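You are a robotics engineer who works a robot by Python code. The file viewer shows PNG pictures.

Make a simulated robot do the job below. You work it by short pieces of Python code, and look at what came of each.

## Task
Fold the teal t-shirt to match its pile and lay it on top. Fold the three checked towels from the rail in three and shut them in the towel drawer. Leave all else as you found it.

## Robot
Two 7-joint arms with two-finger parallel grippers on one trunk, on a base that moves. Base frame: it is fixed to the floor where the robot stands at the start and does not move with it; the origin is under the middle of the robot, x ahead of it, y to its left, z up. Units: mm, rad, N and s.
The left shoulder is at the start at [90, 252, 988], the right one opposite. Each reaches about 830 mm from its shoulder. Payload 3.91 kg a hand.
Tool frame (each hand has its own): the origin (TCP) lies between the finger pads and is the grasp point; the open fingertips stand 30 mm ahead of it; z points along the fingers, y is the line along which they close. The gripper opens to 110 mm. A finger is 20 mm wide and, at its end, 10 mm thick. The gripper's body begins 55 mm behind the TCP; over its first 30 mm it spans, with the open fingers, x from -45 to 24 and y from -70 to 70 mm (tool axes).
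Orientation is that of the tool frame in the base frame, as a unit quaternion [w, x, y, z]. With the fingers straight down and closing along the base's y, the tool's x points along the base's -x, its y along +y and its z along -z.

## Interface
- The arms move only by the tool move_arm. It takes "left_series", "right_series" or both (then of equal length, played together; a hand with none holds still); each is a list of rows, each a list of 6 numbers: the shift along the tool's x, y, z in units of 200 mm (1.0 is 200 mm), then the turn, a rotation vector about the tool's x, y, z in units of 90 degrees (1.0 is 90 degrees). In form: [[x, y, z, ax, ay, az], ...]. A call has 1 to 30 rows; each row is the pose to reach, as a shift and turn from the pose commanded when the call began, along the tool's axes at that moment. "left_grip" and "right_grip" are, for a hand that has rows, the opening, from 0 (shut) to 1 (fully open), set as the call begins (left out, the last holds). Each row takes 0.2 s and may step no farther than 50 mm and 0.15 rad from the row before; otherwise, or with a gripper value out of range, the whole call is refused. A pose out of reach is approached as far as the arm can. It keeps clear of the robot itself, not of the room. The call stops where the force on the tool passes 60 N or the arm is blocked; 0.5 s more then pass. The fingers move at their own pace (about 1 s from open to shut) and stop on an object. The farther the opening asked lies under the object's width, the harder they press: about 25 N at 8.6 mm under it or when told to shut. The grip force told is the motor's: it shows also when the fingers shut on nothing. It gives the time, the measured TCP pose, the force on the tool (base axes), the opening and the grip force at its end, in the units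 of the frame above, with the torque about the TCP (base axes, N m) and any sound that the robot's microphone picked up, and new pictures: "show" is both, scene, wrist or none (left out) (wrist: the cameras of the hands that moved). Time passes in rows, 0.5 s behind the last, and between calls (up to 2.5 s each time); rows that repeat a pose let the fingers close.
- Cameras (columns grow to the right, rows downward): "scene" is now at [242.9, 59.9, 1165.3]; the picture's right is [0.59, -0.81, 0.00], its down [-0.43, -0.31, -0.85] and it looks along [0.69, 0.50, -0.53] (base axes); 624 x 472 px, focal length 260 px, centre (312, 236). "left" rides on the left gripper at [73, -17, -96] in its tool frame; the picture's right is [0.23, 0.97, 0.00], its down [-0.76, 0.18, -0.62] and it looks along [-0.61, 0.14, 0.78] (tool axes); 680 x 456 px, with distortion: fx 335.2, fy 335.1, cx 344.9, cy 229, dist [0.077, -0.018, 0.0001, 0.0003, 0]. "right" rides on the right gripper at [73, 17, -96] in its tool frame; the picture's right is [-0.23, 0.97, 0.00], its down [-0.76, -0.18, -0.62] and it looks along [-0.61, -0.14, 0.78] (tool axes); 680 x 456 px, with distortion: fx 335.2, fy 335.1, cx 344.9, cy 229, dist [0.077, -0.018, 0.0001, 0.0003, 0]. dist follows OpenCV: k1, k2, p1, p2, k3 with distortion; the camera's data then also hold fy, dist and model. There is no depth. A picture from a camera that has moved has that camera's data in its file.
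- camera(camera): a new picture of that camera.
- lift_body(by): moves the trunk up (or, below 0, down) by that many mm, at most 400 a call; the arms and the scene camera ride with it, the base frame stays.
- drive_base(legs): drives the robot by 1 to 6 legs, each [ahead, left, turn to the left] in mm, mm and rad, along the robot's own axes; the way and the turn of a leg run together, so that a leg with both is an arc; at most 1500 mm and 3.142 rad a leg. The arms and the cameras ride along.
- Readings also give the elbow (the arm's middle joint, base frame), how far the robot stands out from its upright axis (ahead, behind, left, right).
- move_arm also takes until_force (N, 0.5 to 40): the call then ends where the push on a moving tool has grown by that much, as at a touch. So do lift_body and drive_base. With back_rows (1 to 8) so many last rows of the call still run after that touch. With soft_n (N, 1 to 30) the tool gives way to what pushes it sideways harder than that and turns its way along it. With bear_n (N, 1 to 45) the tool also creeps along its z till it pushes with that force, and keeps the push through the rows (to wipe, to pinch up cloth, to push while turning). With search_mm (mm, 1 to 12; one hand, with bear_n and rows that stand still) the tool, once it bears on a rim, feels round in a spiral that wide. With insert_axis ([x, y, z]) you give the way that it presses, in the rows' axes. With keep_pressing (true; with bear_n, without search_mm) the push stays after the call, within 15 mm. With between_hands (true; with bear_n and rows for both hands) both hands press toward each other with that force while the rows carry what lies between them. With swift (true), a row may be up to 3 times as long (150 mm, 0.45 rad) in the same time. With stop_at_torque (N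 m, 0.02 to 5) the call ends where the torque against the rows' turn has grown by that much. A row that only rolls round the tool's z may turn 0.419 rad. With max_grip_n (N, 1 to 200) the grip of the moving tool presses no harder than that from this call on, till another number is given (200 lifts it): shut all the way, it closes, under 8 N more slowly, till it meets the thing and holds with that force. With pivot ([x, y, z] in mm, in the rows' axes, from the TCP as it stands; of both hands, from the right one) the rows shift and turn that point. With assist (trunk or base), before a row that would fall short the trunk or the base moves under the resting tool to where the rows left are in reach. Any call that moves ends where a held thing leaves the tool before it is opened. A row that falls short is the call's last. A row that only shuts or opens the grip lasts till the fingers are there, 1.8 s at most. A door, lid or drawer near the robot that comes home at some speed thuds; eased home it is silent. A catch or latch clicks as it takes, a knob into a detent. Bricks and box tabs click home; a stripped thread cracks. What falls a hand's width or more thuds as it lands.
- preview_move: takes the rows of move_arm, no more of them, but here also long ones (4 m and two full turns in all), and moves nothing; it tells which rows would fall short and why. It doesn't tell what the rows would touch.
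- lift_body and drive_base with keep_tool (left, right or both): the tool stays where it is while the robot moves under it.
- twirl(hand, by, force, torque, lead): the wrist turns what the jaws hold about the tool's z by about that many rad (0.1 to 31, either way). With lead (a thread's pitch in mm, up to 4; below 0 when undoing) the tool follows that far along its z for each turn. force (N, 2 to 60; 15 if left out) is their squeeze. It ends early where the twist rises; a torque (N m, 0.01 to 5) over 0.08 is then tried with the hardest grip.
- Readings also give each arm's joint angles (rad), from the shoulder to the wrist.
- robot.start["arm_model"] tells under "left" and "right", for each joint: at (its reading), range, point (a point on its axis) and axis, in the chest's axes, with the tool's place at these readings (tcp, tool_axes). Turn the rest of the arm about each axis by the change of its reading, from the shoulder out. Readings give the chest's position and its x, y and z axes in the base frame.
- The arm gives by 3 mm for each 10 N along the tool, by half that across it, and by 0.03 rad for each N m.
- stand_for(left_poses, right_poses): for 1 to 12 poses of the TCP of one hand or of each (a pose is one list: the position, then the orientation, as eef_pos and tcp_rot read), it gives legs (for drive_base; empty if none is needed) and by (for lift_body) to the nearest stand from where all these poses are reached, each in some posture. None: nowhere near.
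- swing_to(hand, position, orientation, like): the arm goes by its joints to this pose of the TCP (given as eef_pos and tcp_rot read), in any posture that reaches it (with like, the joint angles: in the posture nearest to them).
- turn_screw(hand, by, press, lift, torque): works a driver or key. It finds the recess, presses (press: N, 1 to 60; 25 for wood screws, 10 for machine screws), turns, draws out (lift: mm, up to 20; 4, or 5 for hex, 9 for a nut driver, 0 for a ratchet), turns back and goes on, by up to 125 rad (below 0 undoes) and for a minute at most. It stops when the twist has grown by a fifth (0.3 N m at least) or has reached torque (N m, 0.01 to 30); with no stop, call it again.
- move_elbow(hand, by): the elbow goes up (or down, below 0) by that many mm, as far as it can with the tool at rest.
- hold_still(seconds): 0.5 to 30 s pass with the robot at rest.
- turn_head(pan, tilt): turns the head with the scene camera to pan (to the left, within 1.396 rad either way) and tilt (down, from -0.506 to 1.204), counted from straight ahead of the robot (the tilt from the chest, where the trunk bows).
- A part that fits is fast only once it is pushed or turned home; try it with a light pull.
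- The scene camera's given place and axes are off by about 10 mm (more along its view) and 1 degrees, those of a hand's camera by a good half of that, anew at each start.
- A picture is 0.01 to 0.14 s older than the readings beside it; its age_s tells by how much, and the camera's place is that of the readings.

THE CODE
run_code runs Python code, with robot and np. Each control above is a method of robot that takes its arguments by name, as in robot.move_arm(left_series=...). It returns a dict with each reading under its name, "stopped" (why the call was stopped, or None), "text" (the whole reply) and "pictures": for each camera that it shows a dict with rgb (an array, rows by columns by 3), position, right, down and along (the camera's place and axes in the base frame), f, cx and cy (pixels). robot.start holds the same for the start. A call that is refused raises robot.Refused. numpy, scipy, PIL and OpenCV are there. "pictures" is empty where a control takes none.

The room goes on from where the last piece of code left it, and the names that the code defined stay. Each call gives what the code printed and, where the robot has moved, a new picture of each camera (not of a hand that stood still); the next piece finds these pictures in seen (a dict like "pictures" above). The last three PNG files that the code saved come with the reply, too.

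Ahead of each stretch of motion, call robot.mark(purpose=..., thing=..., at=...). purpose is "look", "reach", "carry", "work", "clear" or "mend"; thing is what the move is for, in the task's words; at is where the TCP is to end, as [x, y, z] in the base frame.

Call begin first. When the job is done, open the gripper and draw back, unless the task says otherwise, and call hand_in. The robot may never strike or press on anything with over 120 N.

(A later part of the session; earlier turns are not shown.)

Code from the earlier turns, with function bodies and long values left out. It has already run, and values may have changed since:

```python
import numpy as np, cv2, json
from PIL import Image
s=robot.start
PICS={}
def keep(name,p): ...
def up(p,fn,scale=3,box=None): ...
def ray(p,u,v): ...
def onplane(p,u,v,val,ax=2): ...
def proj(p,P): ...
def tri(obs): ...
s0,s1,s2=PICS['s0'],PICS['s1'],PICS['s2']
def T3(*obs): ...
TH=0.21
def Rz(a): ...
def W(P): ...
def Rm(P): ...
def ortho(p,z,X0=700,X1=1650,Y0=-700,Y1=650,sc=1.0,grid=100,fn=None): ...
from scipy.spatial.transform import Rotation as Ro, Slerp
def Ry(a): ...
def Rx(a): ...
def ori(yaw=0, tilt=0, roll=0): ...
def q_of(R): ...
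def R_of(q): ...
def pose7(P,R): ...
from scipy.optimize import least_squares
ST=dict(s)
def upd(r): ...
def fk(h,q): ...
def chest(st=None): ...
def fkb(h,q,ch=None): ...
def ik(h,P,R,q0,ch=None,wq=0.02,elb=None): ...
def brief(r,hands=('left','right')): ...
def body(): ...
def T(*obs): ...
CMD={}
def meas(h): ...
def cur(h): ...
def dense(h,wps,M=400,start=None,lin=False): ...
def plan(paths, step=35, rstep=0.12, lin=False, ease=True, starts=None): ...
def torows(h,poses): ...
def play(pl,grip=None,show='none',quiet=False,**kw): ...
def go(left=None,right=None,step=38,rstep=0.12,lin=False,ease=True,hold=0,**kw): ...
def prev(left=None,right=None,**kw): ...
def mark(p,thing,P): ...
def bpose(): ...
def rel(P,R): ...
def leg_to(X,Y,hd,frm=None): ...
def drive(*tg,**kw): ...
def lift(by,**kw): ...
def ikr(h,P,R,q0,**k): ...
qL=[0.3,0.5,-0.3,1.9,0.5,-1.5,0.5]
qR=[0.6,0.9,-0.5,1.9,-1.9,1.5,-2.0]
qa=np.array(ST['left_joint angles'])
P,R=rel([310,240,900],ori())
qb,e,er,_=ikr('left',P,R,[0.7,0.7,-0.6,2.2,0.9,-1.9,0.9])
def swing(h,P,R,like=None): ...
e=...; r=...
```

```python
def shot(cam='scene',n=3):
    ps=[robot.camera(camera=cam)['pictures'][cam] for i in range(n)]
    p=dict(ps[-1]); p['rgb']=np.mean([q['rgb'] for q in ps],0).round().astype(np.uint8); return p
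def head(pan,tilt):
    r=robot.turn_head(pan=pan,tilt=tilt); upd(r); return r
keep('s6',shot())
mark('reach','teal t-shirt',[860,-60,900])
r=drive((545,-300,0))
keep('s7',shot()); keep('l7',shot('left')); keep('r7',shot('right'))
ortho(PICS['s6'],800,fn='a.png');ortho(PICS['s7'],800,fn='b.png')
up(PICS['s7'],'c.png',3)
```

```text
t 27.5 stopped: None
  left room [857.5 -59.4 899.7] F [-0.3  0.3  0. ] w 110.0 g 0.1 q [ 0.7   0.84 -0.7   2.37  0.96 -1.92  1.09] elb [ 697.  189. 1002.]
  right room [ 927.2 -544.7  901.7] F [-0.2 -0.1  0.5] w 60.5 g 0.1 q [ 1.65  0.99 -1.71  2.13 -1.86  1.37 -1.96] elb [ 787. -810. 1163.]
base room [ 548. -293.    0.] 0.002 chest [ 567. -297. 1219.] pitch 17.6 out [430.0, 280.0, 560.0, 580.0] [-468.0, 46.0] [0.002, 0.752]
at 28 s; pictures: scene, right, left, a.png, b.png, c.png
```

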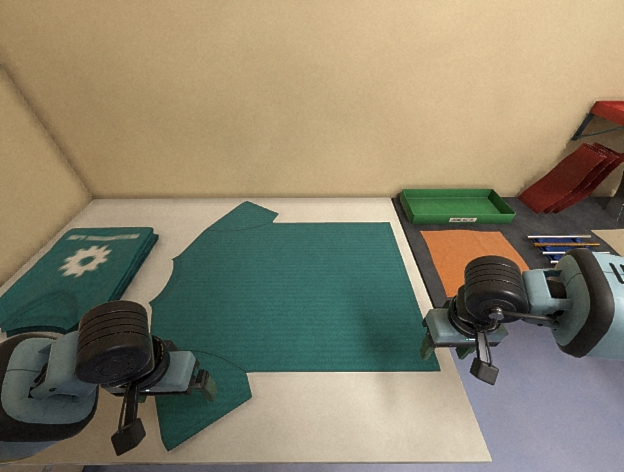

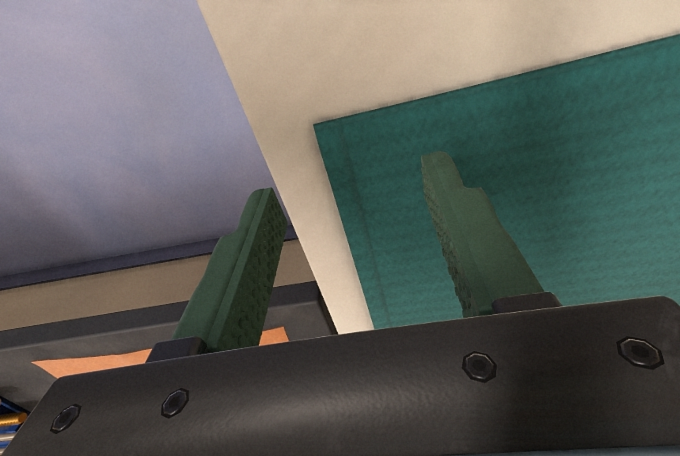

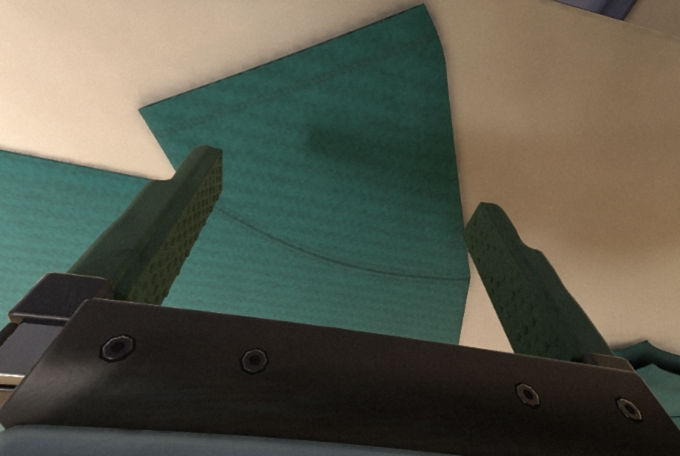

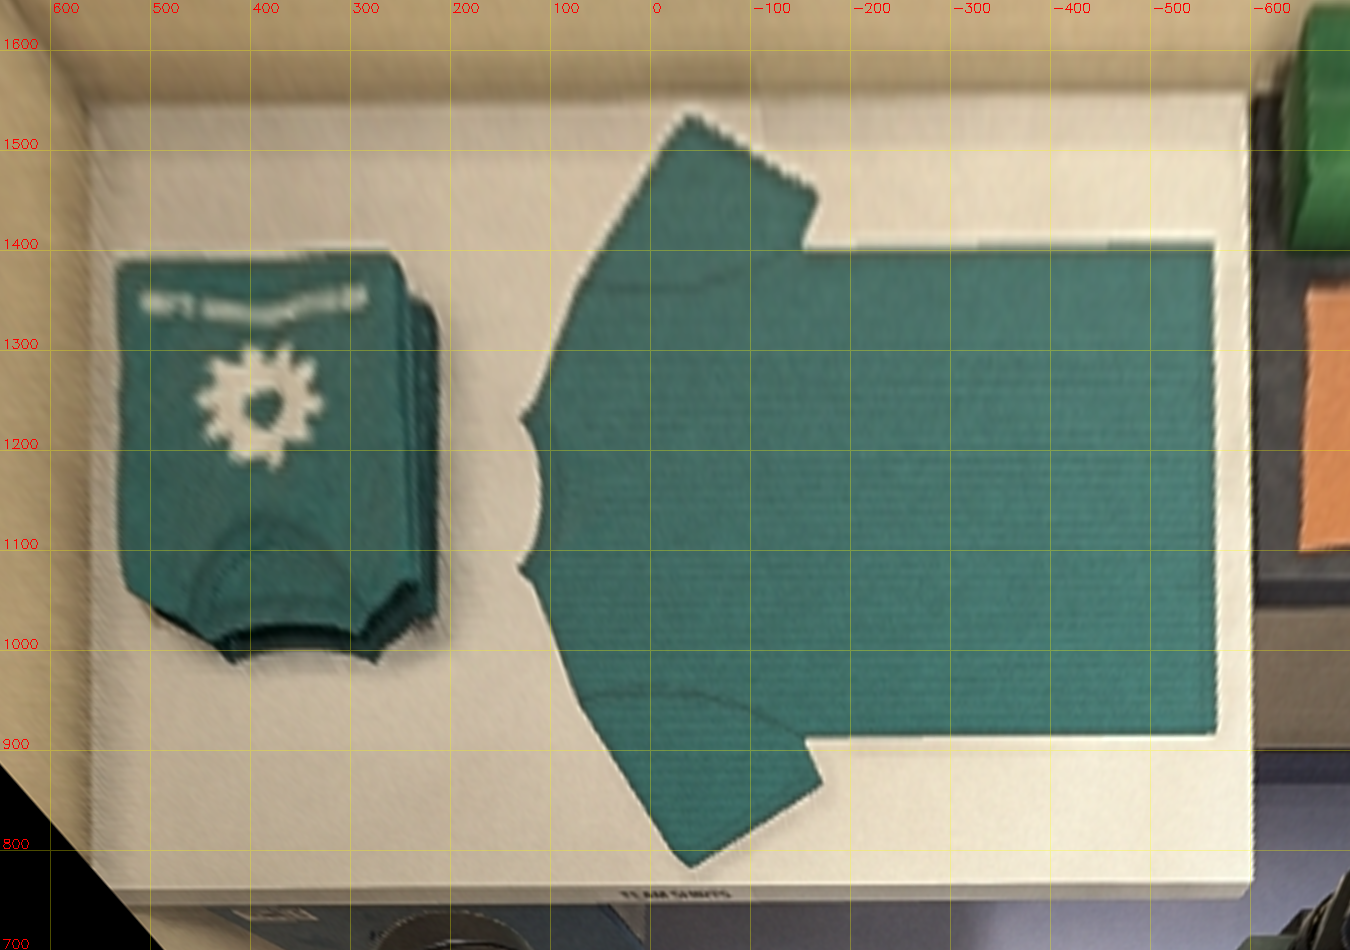

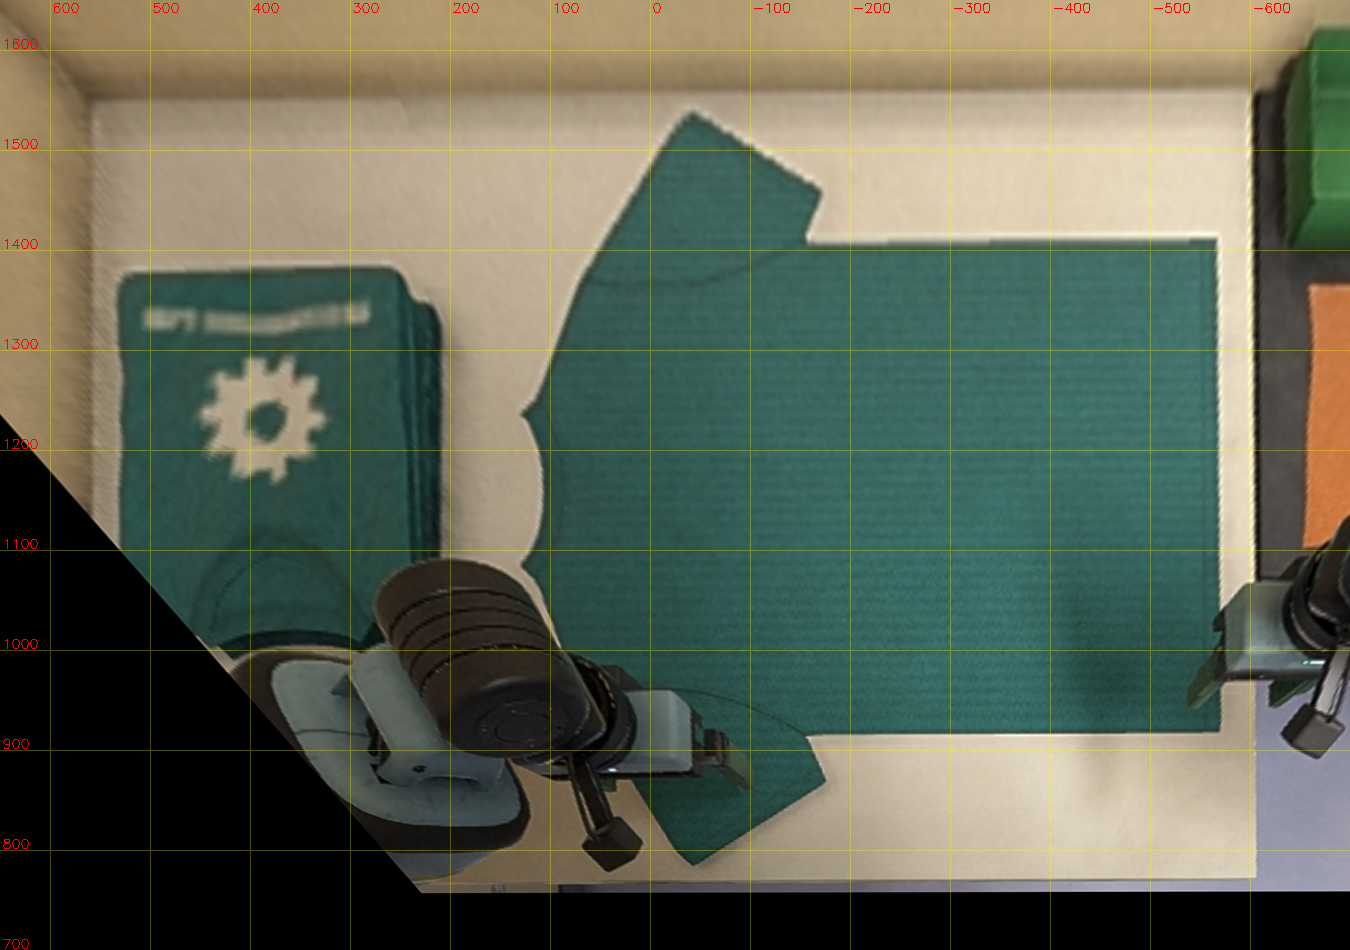

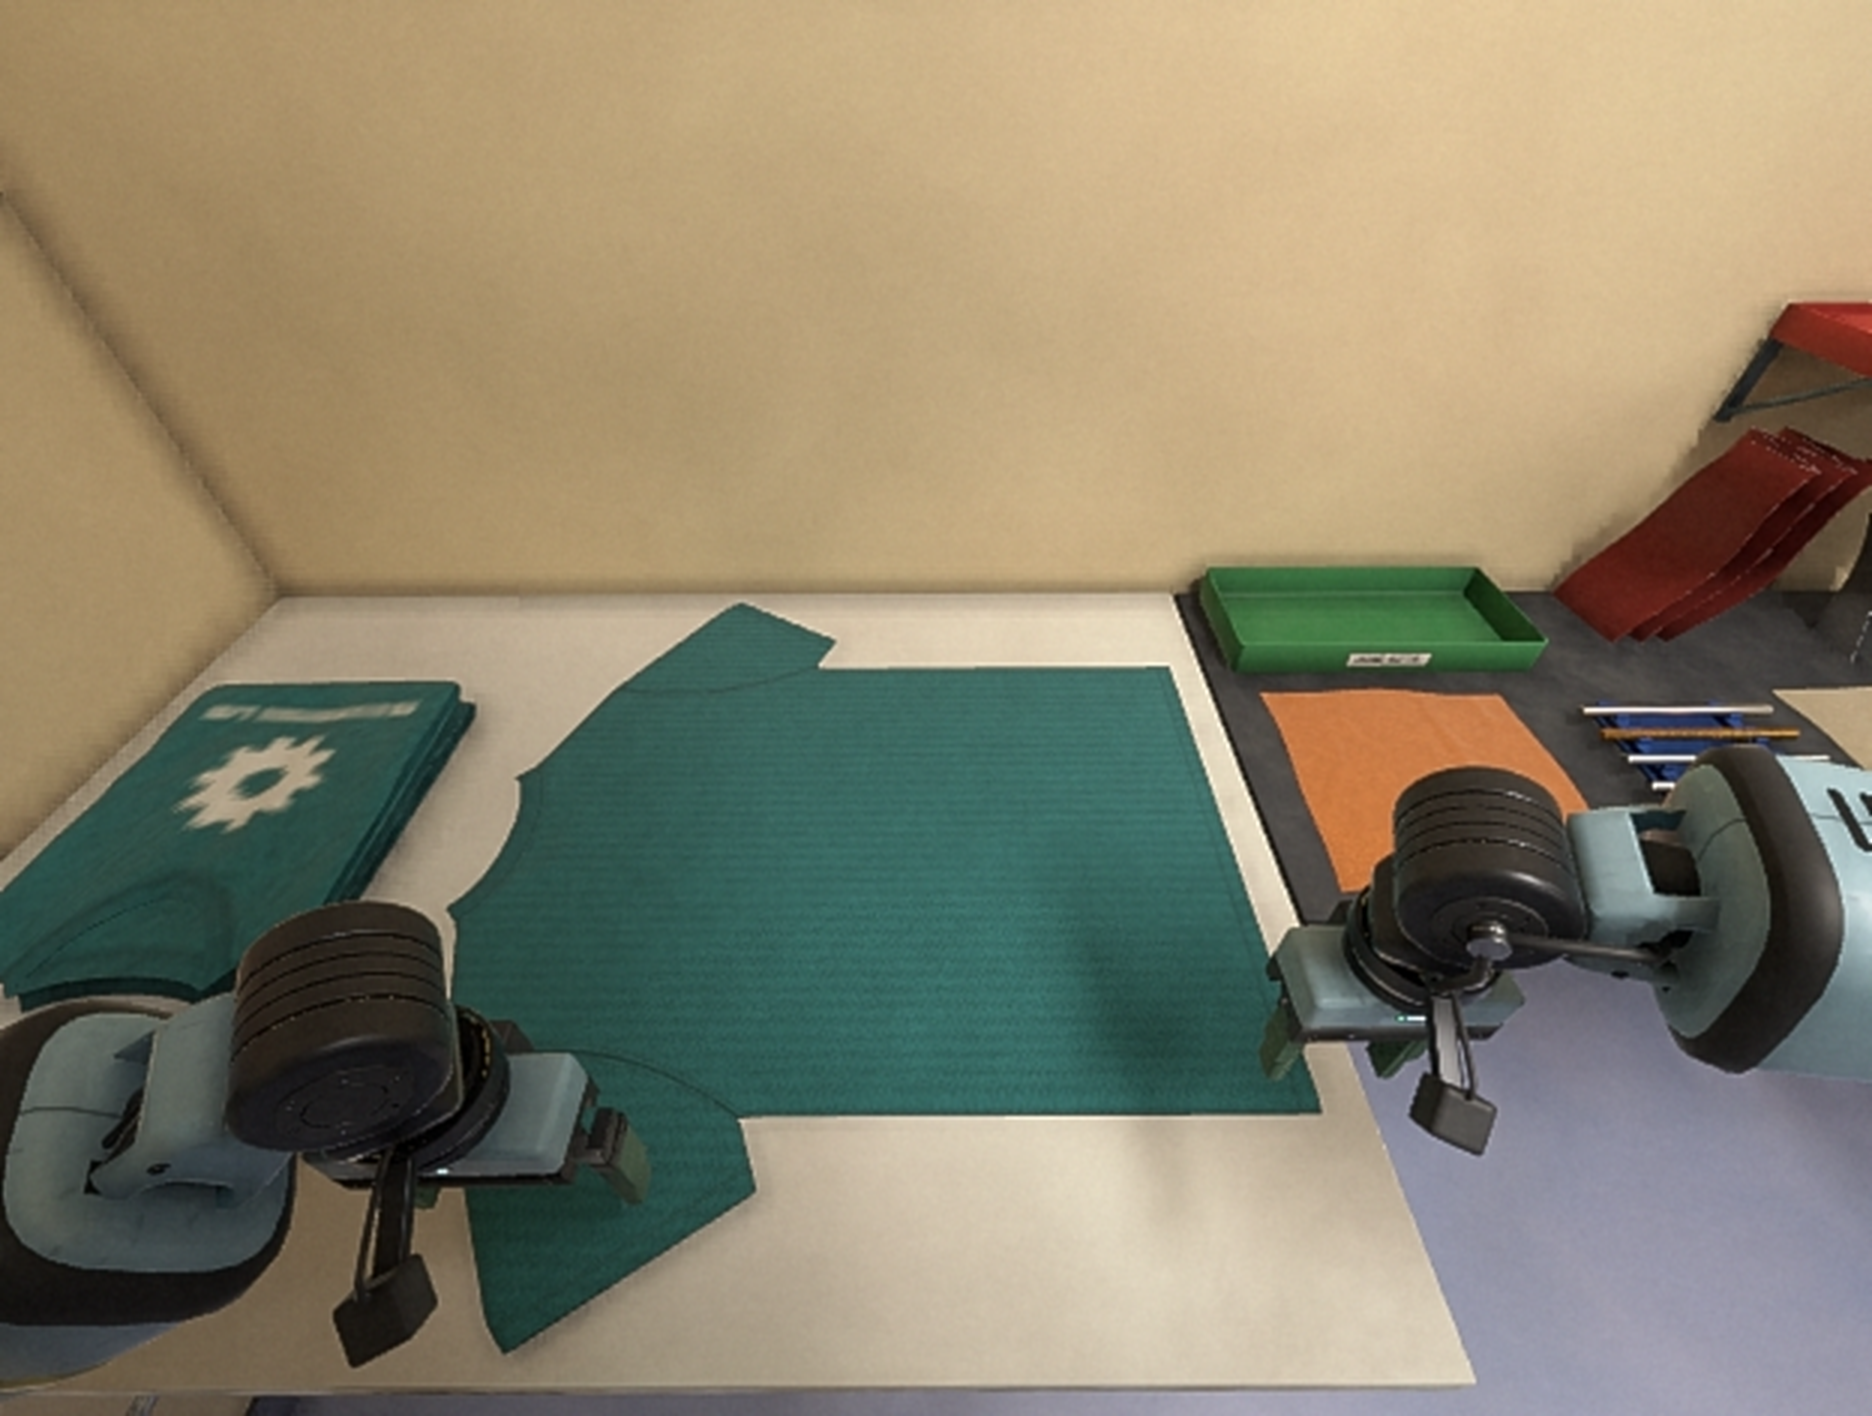

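```python
s6,s7,l7,r7,r5=[PICS[k] for k in('s6','s7','l7','r7','r5')]
def pl_(p,u,v,z=800,k=1): return Rm(onplane(p,(u+.5)/k-.5,(v+.5)/k-.5,z)).round(1)
def from_ortho(p,X,Y,z=800): return proj(p,W([X,Y,z]))[0]
for z in (795,800,805):
    print(z,'hem',pl_(s7,1322,1113,z,3),pl_(r7,313,124,z),' tip',pl_(s7,508,1354,z,3),pl_(l7,424,3,z),pl_(r5,599,123,z),' cuff',pl_(s7,756,1190,z,3),pl_(l7,138,109,z),pl_(r5,457,216,z))
X,e=T((s7,1322,1113,3),(r7,313,124,1));print(Rm(X),e)
X,e=T((s7,756,1190,3),(l7,138,109,1),(r5,457,216,1));print(Rm(X),e)
X,e=T((s7,508,1354,3),(l7,424,3,1),(r5,599,123,1));print(Rm(X),e)
# gear centre on pile
X,e=tri([(s7,*from_ortho(s7,1227,385)),(s6,*from_ortho(s6,1243,387)),(s0,*from_ortho(s0,1297,388,795))]);print('gear',Rm(X),e)
a=ortho(s7,825,950,1450,150,600,sc=2,grid=50);b=ortho(s6,825,950,1450,150,600,sc=2,grid=50)
Image.fromarray(np.hstack([a,b])).save('a.png')
up(s0,'b.png',12,(270,150,385,210))
```

```text
795 hem [ 920.3 -571.7  795. ] [ 927.3 -565.5  795. ]  tip [785.2 -43.1 795. ] [795.7 -34.4 795. ] [798.8 -20.4 795. ]  cuff [ 870.9 -174.9  795. ] [ 882.1 -176.6  795. ] [ 887.  -162.2  795. ]
800 hem [ 918.5 -569.3  800. ] [ 925.5 -564.5  800. ]  tip [784.6 -45.2 800. ] [795.4 -35.5 800. ] [796.  -23.6 800. ]  cuff [ 869.5 -175.9  800. ] [ 879.6 -174.1  800. ] [ 882.9 -163.4  800. ]
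805 hem [ 916.7 -567.   805. ] [ 923.7 -563.6  805. ]  tip [783.9 -47.3 805. ] [795.2 -36.5 805. ] [793.2 -26.9 805. ]  cuff [ 868.2 -176.9  805. ] [ 877.2 -171.6  805. ] [ 878.9 -164.6  805. ]
[ 914.78957422 -560.49794255  820.25479621] [3.3, 3.3]
[ 871.65028936 -170.8780981   810.23425576] [8.2, 3.6, 5.2]
[788.60226308 -40.1111547  812.03424784] [10.7, 6.5, 7.5]
gear [1202.15833264  353.81097097  827.84590321] [1.0, 1.2, 0.6]
at 28 s; pictures: a.png, b.png
```

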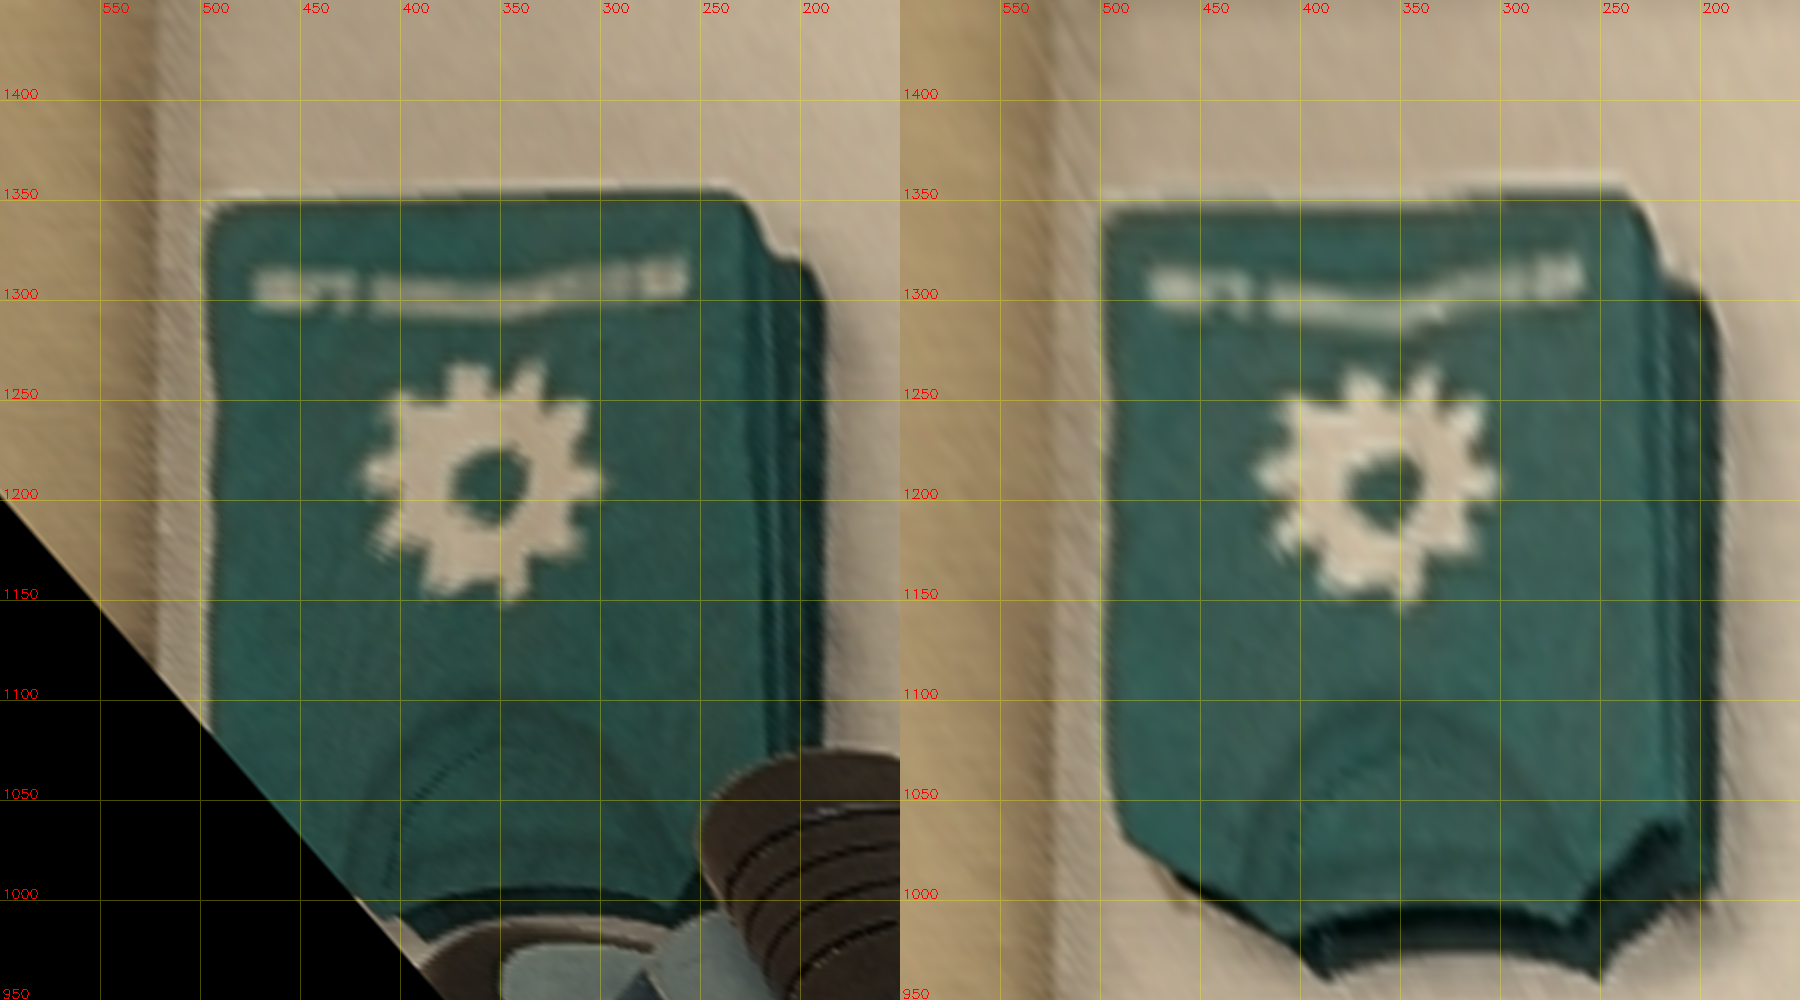

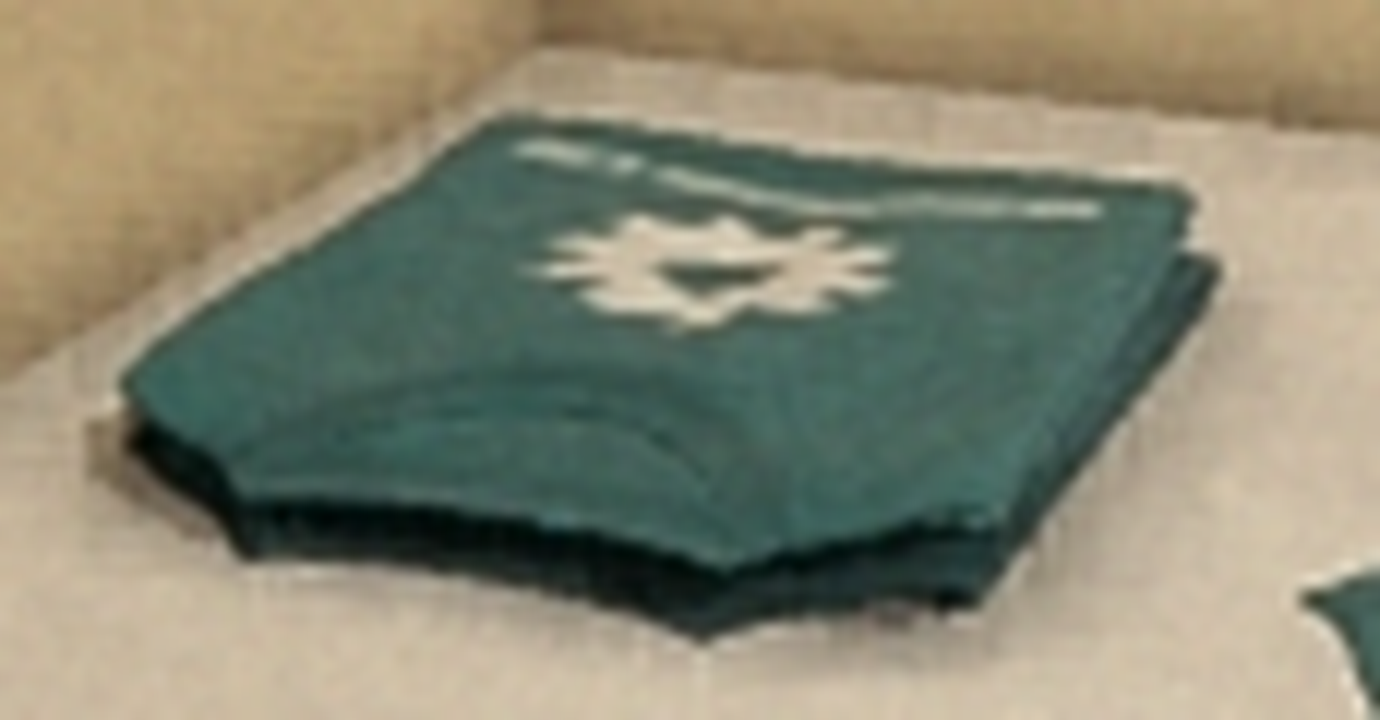

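```python
def px(u,v,k): return ((u+.5)/k-.5,(v+.5)/k-.5)
fo=lambda X,Y: tuple(from_ortho(s6,X,Y))
OBS={ 'A':[('s7',px(1322,1113,3)),('r7',(313,124)),('s6',fo(915,-566))],
'B':[('s7',px(508,1354,3)),('l7',(424,3)),('r5',(599,123)),('s6',fo(783,-42))],
'C':[('s7',px(756,1190,3)),('l7',(138,109)),('r5',(457,216)),('s6',fo(867,-173))],
'D':[('s7',px(1475,1384,3)),('r5',(96,214)),('s6',fo(767,-603))],
'E':[('s7',px(741,1119,3)),('r5',(473,240)),('s6',fo(912,-155))],
'F':[('s7',px(448,909,3)),('s6',fo(1083,131)),('s0',px(1137,600,3)),('s1',px(105,1277,3)),('s3',px(512,413,2.5))],
'G':[('s7',px(516,778,3)),('s6',fo(1232,130)),('s0',px(1162,556,3)),('s1',px(166,1175,3)),('s3',px(521,366,2.5))],
'H':[('s7',px(1169,667,3)),('s6',fo(1403,-564)),('s1',px(802,982,3))],
'I':[('s7',px(278,597,3)),('s6',fo(1548,560)),('s0',px(945,461,3)),('s2',px(1746,903,3)),('s3',px(274,313,2.5))]}
FREE={'g1':[('s0',px(323,478,3)),('s2',px(1129,838,3))],'b1':[('s0',px(177,495,3)),('s2',px(1046,838,3))],'re':[('s0',px(864,131,3)),('s2',px(1700,552,3))]}
def corr(p,e):
    B=np.array([p['right'],p['down'],p['along']]).T; q=dict(p)
    B2=B@Ro.from_rotvec(e[3:]).as_matrix()
    q['position']=np.array(p['position'])+B@e[:3]; q['right'],q['down'],q['along']=B2.T
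    return q
def tip(st,h,sg): 
    return np.array(st[h+'_eef_pos'])+R_of(st[h+'_tcp_rot'])@np.array([0,sg*(st[h+'_width']/2+4),29])
KN=[('s7',px(637,1203,3),tip(ST,'left',-1)),('s7',px(1277,1080,3),tip(ST,'right',1)),('s7',px(1384,1076,3),tip(ST,'right',-1)),
    ('s0',px(1200,1047,3),tip(s,'right',1)),('s0',px(1538,1220,3),tip(s,'right',-1))]
names=list(OBS); fn=list(FREE)
def unpack(x): return {'s':x[0:6],'l':x[6:12],'r':x[12:18]},x[18],x[19:19+2*len(names)].reshape(-1,2),x[19+2*len(names):].reshape(-1,3)
def res(x):
    E,zt,XY,FP=unpack(x); out=[]
    C={k:corr(p,E[k[0]]) for k,p in PICS.items()}
    for n,xy in zip(names,XY):
        for k,uv in OBS[n]: out+=list((proj(C[k],W([*xy,zt]))[0]-uv)/(0.7 if k[0]=='s' else 2.5))
    for n,P in zip(fn,FP):
        for k,uv in FREE[n]: out+=list((proj(C[k],W(P))[0]-uv)/0.8)
    for k,uv,P in KN: out+=list((proj(C[k],P)[0]-uv)/2.5)
    out+=list(E['s']/[7,7,12,.012,.012,.012])+list(E['l']/[4,4,6,.007,.007,.007])+list(E['r']/[4,4,6,.007,.007,.007])
    return np.array(out)
x0=np.r_[np.zeros(18),800,np.array([Rm(onplane(PICS[OBS[n][0][0]],*OBS[n][0][1],800))[:2] for n in names]).ravel(),np.array([Rm(tri([(PICS[k],*uv) for k,uv in FREE[n]])[0]) for n in fn]).ravel()]
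o=least_squares(res,x0,x_scale='jac',loss='soft_l1'); E,zt,XY,FP=unpack(o.x)
print({k:v.round(3) for k,v in E.items()},zt); print(dict(zip(names,XY.round().tolist())),FP.round()); print(np.sqrt(np.mean(o.fun**2)),o.fun.round(1))
```

```text
{'s': array([-2.6350e+00, -1.2152e+01,  2.5290e+00,  1.0000e-03,  1.0000e-03,
        6.0000e-03]), 'l': array([-6.110e-01,  1.110e+00,  3.042e+00, -1.000e-03,  2.000e-03,
       -4.000e-03]), 'r': array([-2.940e-01,  2.046e+00,  5.811e+00, -3.000e-03, -1.100e-02,
       -1.000e-03])} 803.5446145662567
{'A': [928.0, -567.0], 'B': [798.0, -37.0], 'C': [882.0, -171.0], 'D': [781.0, -601.0], 'E': [927.0, -153.0], 'F': [1101.0, 135.0], 'G': [1254.0, 134.0], 'H': [1421.0, -567.0], 'I': [1577.0, 576.0]} [[ 518.  501. 1053.]
 [ 452.  499. 1063.]
 [1175.  499. 1254.]]
0.5436946493787153 [ 0.1  0.3  0.4  0.1  0.5 -0.4 -1.  -0.6 -0.3 -0.4 -0.8  0.2 -0.1  0.4
  0.2  0.4  0.2  0.6  0.2 -0.3  0.6  0.3  0.2  0.3 -0.4  0.2 -0.7 -1.5
 -0.1 -0.1  0.2 -0.   0.3  0.3 -0.1 -0.5  0.3  0.6  0.  -0.1 -0.3  0.
  0.5  0.3  0.4 -0.2  0.1  0.  -0.3 -0.5 -0.2  0.9  0.4  0.   0.3  0.6
  0.1 -0.3 -0.9 -0.4 -0.1 -0.3 -1.9  0.4  0.3 -0.4  0.  -0.1  0.8  0.
 -0.1  0.4  0.3 -0.5 -0.1  0.5  0.4 -0.6  0.3 -0.4 -0.2  0.4  0.6 -0.1
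 -0.7 -0.5 -0.9 -0.1  0.2  0.  -1.9 -0.2 -0.4 -1.7  0.2  0.1  0.1  0.5
 -0.2  0.3  0.5 -0.2  0.2 -0.6 -0.1  0.5  1.  -0.4 -1.6 -0.2]
at 28 s; pictures: none, as the robot has not moved
```

```python
ECAL=E
RAW=dict(PICS)
for k in RAW: PICS[k]=corr(RAW[k],E[k[0]])
_shot=shot
def shot(cam='scene',n=3): return corr(_shot(cam,n),ECAL[cam[0]])
ZT=803
ortho(PICS['s6'],830,950,1450,150,600,sc=2,grid=50,fn='a.png')
tipP=np.array([798,-37.]);u=np.array([.53,-.85]);n=np.array([.85,.53])
L0=tipP+39*u+13*n; R0p=np.array([941,-528.])
prev(left=[([*L0,870],ori(28)),([*L0,840],ori(32))],right=[([*R0p,870],ori()),([*R0p,840],ori())])
mark('reach','teal t-shirt',[*L0,834])
r=go(left=[([*L0,865],ori(30)),([*L0,843],ori(32))],right=[([*R0p,865],ori()),([*R0p,843],ori())],grip=50,step=25)
def still(hands,n,**kw):
    return play({h:[cur(h)]*n for h in hands},**kw)
r=still(('left','right'),5,bear_n=7)
print(r['text'])
```

```text
6 rows: every row is in reach
t 29.1 stopped: None
  left room [829.5 -63.3 842.8] F [0.  0.1 0.3] w 49.9 g 0.1 q [ 0.63  0.9  -0.87  2.35  0.82 -1.73  1.67] elb [ 675.  202. 1006.]
  right room [ 941.2 -527.8  842.8] F [-0.1  0.2  0.4] w 50.5 g 0.0 q [ 1.55  0.88 -1.75  1.99 -1.95  1.28 -1.96] elb [ 807. -786. 1133.]
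  ! left joints allow a turn about the tool's z of: [5.061, -1.571]
  ! right joints allow a turn about the tool's z of: [5.411, -1.047]
t 30.5 stopped: None
  left room [829.6 -63.5 832. ] F [-0.3  0.5  3.3] w 49.9 g 0.1 q [ 0.62  0.9  -0.88  2.32  0.79 -1.7   1.66] elb [ 672.  200. 1003.]
  right room [ 941.  -528.   832.2] F [-0.2 -1.   2.5] w 50.5 g 0.0 q [ 1.53  0.87 -1.75  1.97 -1.97  1.26 -1.96] elb [ 807. -785. 1127.]
  ! left joints allow a turn about the tool's z of: [5.061, -1.745]
  ! right joints allow a turn about the tool's z of: [5.585, -1.047]
time_s: 30.5
left_eef_pos: [824.6, 110.8, 832.0]
left_tcp_rot: [0.0, -0.373, 0.928, 0.001]
left_contact_force: [-0.4, 0.4, 3.3]
left_mean force: [0.03, 0.0, 0.27]
left_wrist_torque: [-0.07, -0.07, 0.0]
left_width: 49.9
left_grip_force: 0.1
left_joint angles: [0.616, 0.895, -0.88, 2.323, 0.794, -1.702, 1.656]
left_elbow: [615.1, 335.9, 1003.0]
right_eef_pos: [1030.4, -320.2, 832.2]
right_tcp_rot: [0.0, -0.107, 0.994, -0.002]
right_contact_force: [0.0, -1.0, 2.5]
right_mean force: [-0.15, -0.33, 0.67]
right_wrist_torque: [0.08, -0.06, 0.01]
right_width: 50.5
right_grip_force: 0.0
right_joint angles: [1.532, 0.873, -1.754, 1.974, -1.969, 1.262, -1.96]
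right_elbow: [953.2, -599.1, 1127.1]
left joints allow a turn about the tool's z of: [5.061, -1.745]
right joints allow a turn about the tool's z of: [5.585, -1.047]
trunk travel left (down, up): [-468.0, 46.0]
robot x, y, heading: [597.6, -172.1, 0.212]
stands out: [440.0, 280.0, 570.0, 560.0]
chest position: [615.7, -172.3, 1218.6]
chest axes: [[0.9322, 0.1995, -0.302], [-0.2093, 0.9779, 0.0], [0.2953, 0.0632, 0.9533]]
head pan, tilt: [0.002, 0.752]
at 31 s; pictures: scene, right, left, a.png
```

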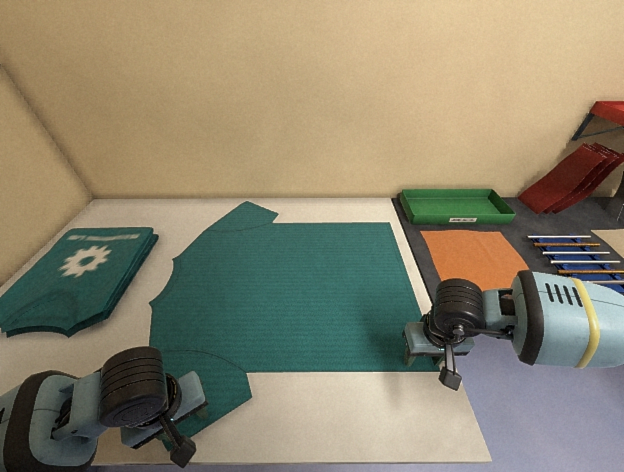

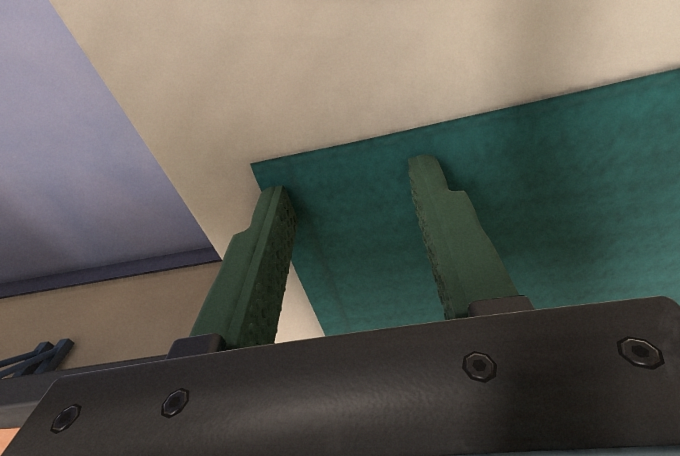

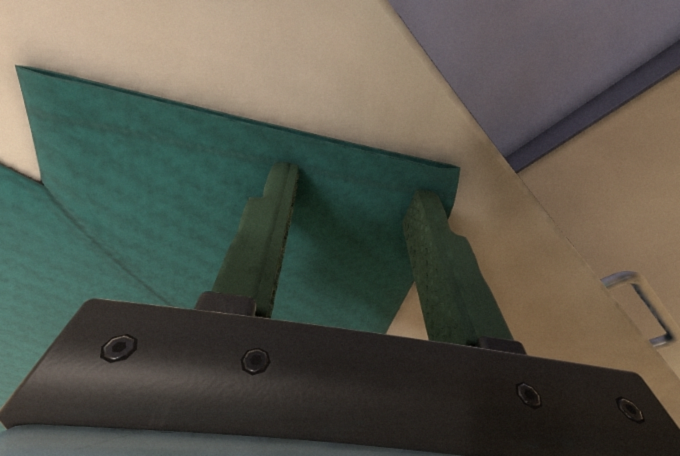

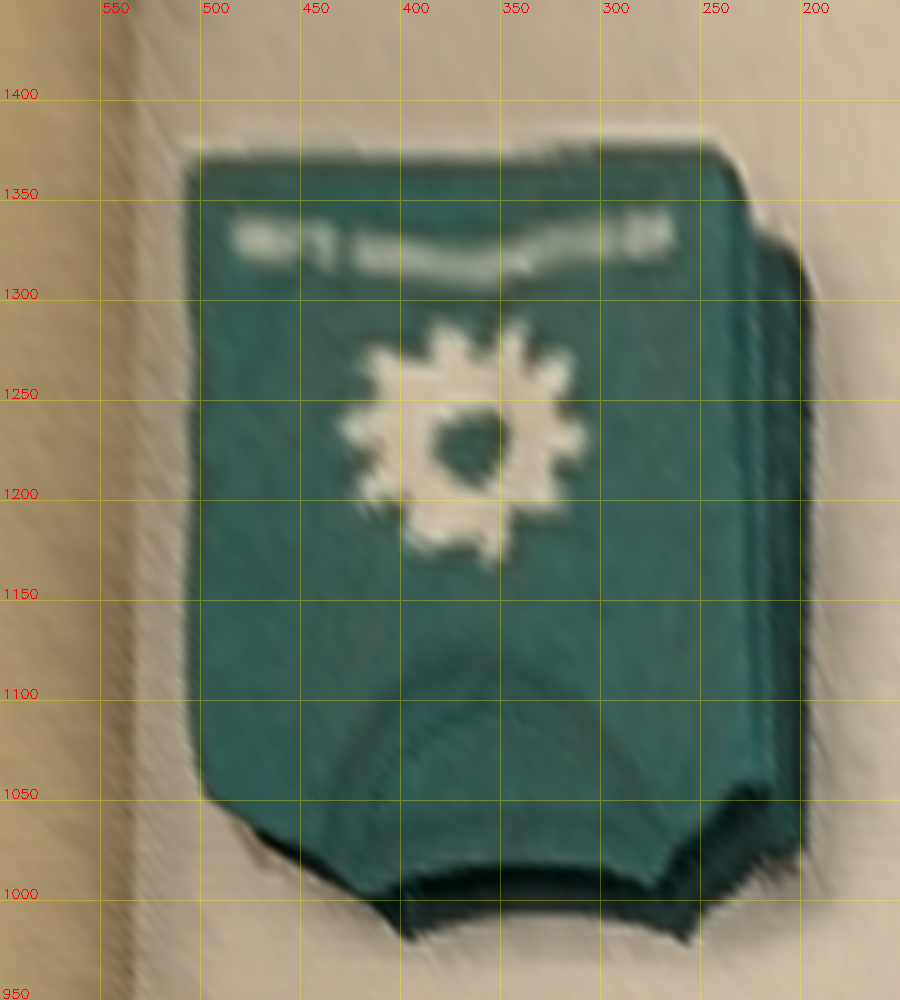

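```python
CMD['left']=(meas('left')[0],ori(32));CMD['right']=(meas('right')[0],ori())
mark('work','teal t-shirt',[842,-83,832])
r=still(('left','right'),4,bear_n=8)
print([ (h,Rm(r[h+'_wrist_torque']).round(2)) for h in('left','right')])
def pinch(sh,n=6,extra=2,force=8,gn=25,**kw):
    pl={}
    for h,d in sh.items():
        P,R=cur(h); P=np.r_[P[:2],meas(h)[0][2]]; CMD[h]=(P,R); d=np.r_[d,0][:3]
        pl[h]=[(P+d*min(1,(i+1)/n),R) for i in range(n+extra)]
    r=play(pl,grip=0,bear_n=force,max_grip_n=gn,**kw)
    for h in sh: CMD[h]=(np.r_[CMD[h][0][:2],meas(h)[0][2]],CMD[h][1])
    return r
r=pinch({'left':22*u,'right':[0,22]},n=5)
```

```text
t 31.5 stopped: None
  left room [829.6 -63.5 831.6] F [-0.1  1.4  8.5] w 49.9 g 0.0 q [ 0.61  0.9  -0.88  2.32  0.79 -1.7   1.66] elb [ 672.  200. 1003.]
  right room [ 941.  -527.9  831.7] F [-0.9 -2.   8.5] w 50.5 g 0.1 q [ 1.53  0.87 -1.75  1.97 -1.97  1.26 -1.96] elb [ 807. -785. 1127.]
  ! left joints allow a turn about the tool's z of: [5.061, -1.745]
  ! right joints allow a turn about the tool's z of: [5.585, -1.047]
[('left', array([-0.09, -0.04,  0.  ])), ('right', array([ 0.08, -0.08,  0.02]))]
t 33.1 stopped: None
  left room [840.9 -82.3 831.6] F [-0.1  0.6  8.2] w 4.3 g 12.4 q [ 0.65  0.82 -0.9   2.29  0.78 -1.74  1.67] elb [685. 183. 989.]
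  right room [ 941.5 -506.5  831.7] F [-0.1 -1.6  8.6] w 4.7 g 7.1 q [ 1.52  0.82 -1.74  1.96 -1.98  1.28 -1.91] elb [ 818. -771. 1122.]
  ! left joints allow a turn about the tool's z of: [5.061, -1.745]
  ! right joints allow a turn about the tool's z of: [5.585, -1.222]
at 33 s; pictures: scene, right, left
```

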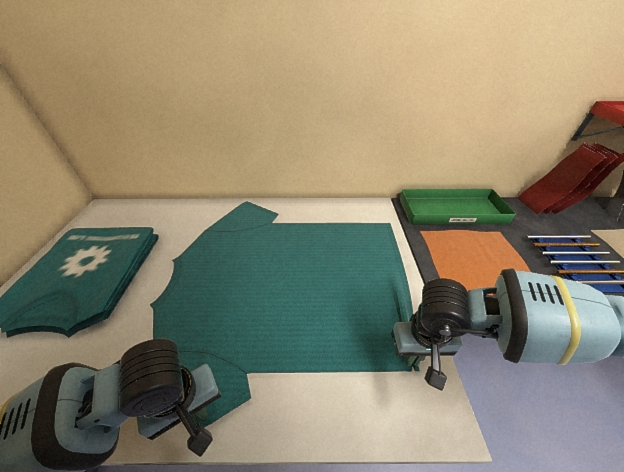

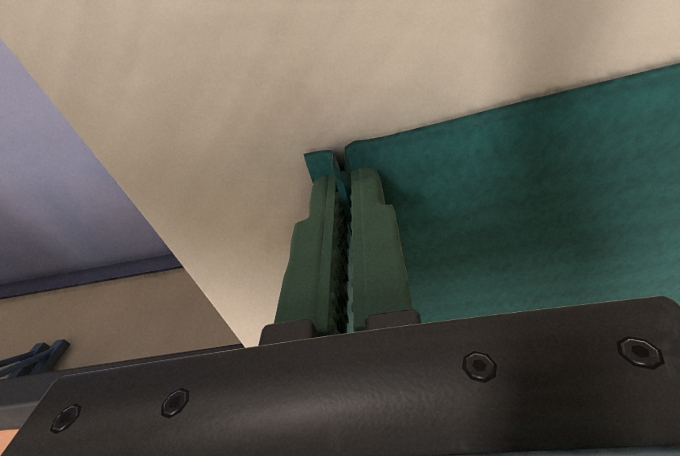

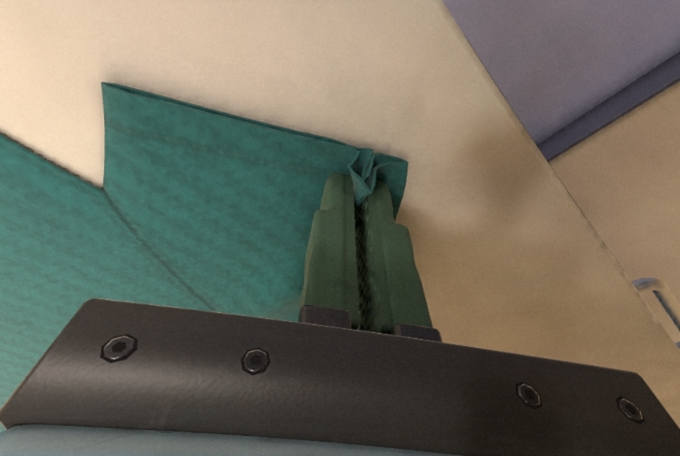

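```python
def arc(P0,P1,h,s_):
    # point on a flattened arc from P0 to P1 with top h, s_ in 0..1
    P0=np.array(P0,float);P1=np.array(P1,float); th=np.pi*s_
    a=0.7*(1-np.cos(th))/2+0.3*s_
    P=P0+(P1-P0)*a; P[2]+=h*np.sin(th); return P
def slerp(Ra,Rb,s_): return Slerp([0,1],Ro.from_matrix([Ra,Rb]))(s_).as_matrix()
FL=dict(P0=cur('left')[0],P1=[1207,-80,845],h=150,Ra=ori(32),Rb=ori(-25,15))
FR=dict(P0=cur('right')[0],P1=[1110,-508,845],h=72,Ra=ori(),Rb=ori())
def fw(F,ss): return [(arc(F['P0'],F['P1'],F['h'],a),slerp(F['Ra'],F['Rb'],a)) for a in ss]
prev(left=fw(FL,np.linspace(0,1,11)[1:]),right=fw(FR,np.linspace(0,1,11)[1:]))
mark('work','teal t-shirt',FL['P1'])
ss=np.linspace(0,0.6,7)[1:]
r=go(left=fw(FL,ss),right=fw(FR,ss),step=22)
up(shot(),'a.png',2.5)
```

```text
17 rows: every row is in reach
t 37.2 stopped: None
  left room [1074.6  -81.   980.9] F [-0.1 -0.3 -0.1] w 3.8 g 24.9 q [ 1.39  0.68 -1.03  1.72  1.12 -1.7   0.84] elb [ 836.  144. 1098.]
  right room [1049.1 -506.9  906.7] F [-0.5  0.2  0. ] w 4.4 g 6.6 q [ 1.67  0.7  -1.63  1.64 -1.74  1.4  -2.17] elb [ 855. -738. 1155.]
  ! left joints allow a turn about the tool's z of: [3.84, -2.269]
  ! right joints allow a turn about the tool's z of: [5.236, -0.698]
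at 38 s; pictures: scene, right, left, a.png
```

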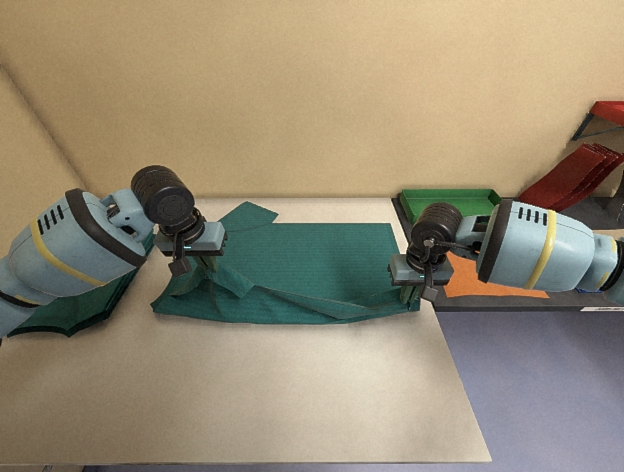

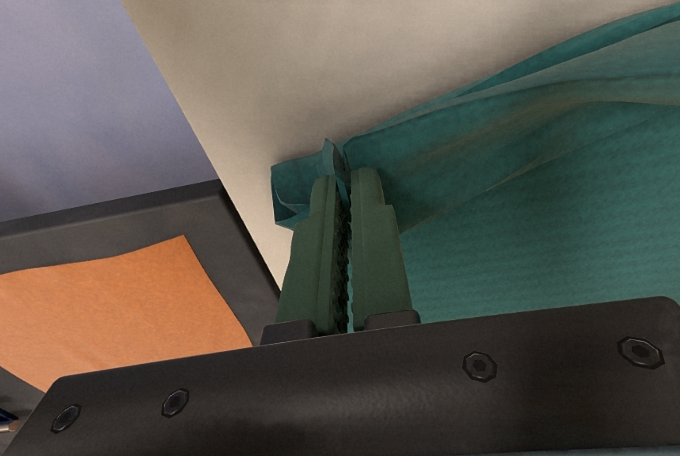

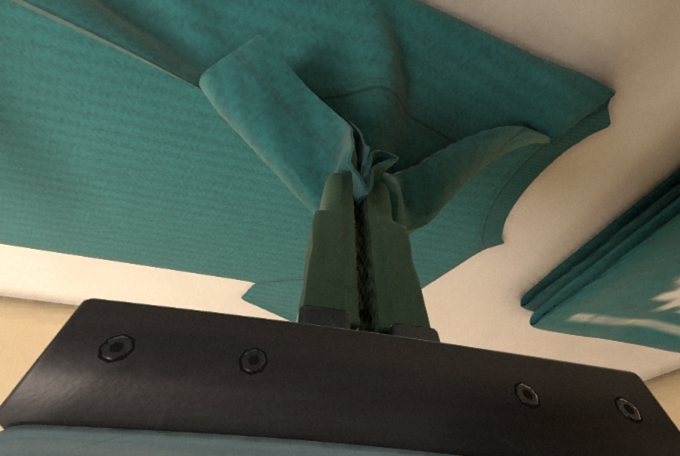

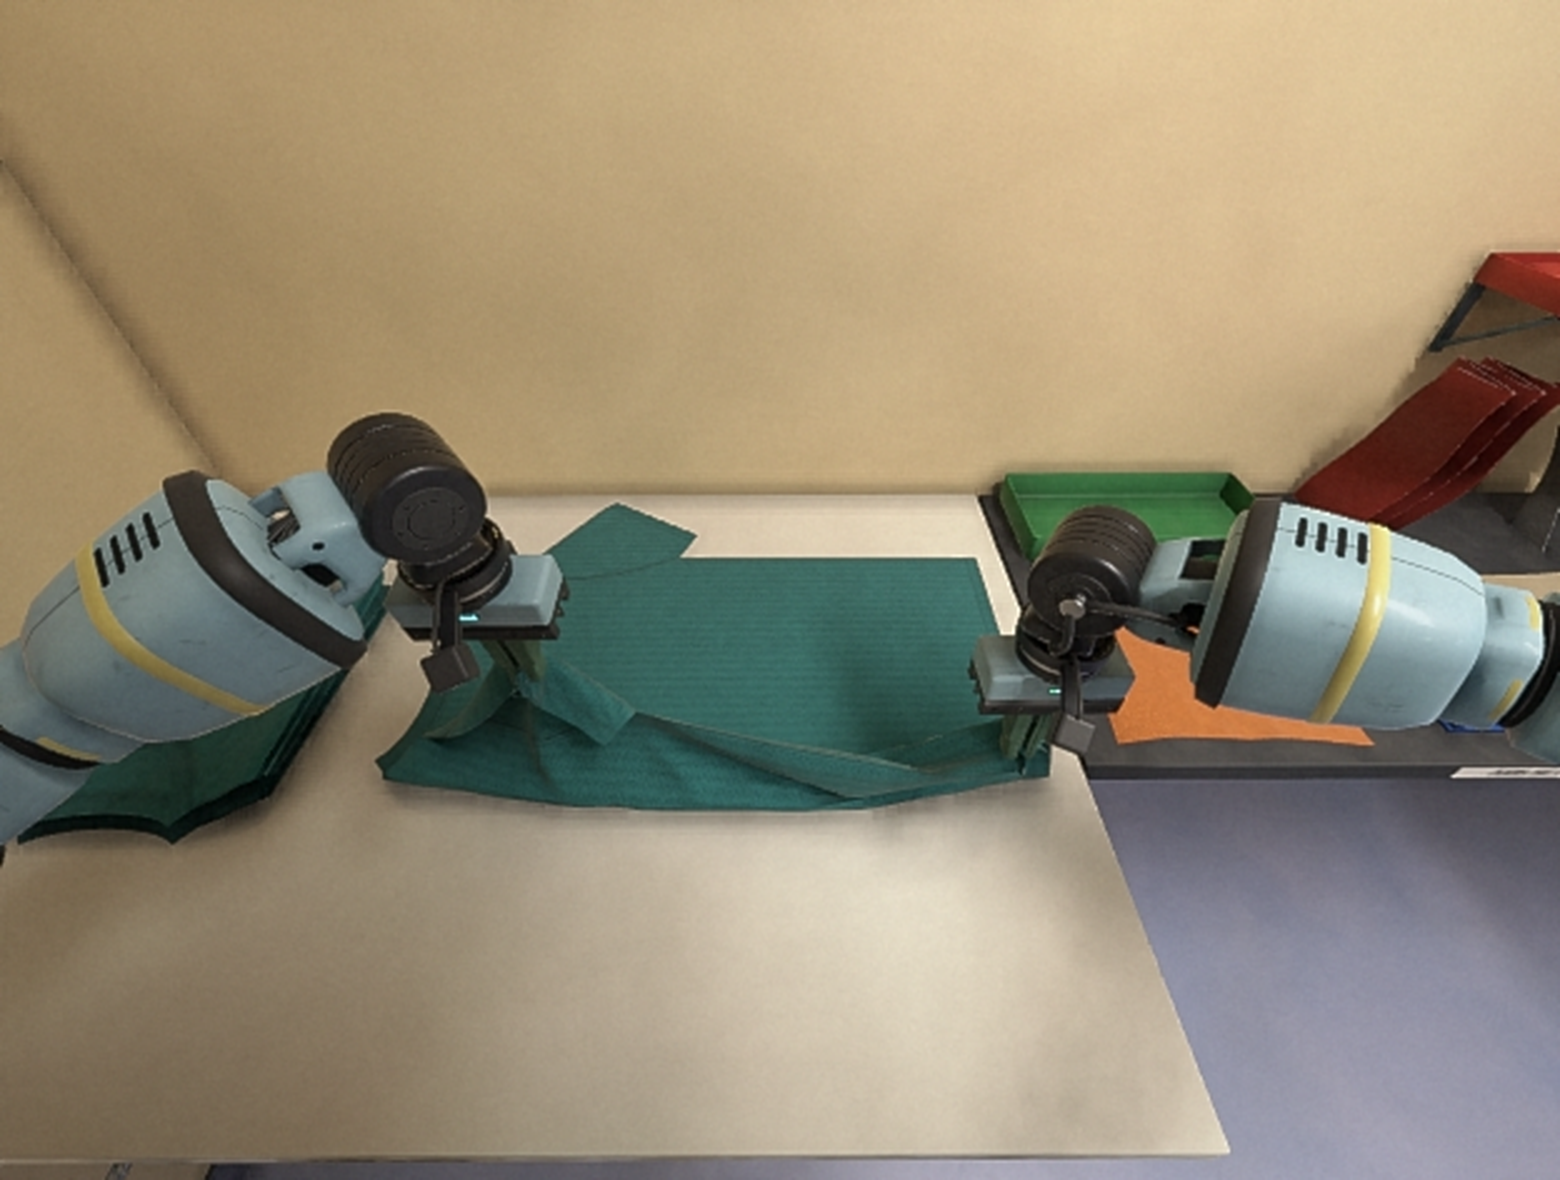

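```python
def top(p=None,z=805,box=(770,1600,-640,260),sc=1.6,fn='a.png',grid=50):
    p=p or shot(); ortho(p,z,*box,sc=sc,grid=grid,fn=fn); return p
p=top()
top(shot('right'),box=(900,1300,-640,-150),sc=2,fn='b.png')
top(shot('left'),box=(900,1400,-400,260),sc=2,fn='c.png')
```

```text
at 38 s; pictures: a.png, b.png, c.png
```

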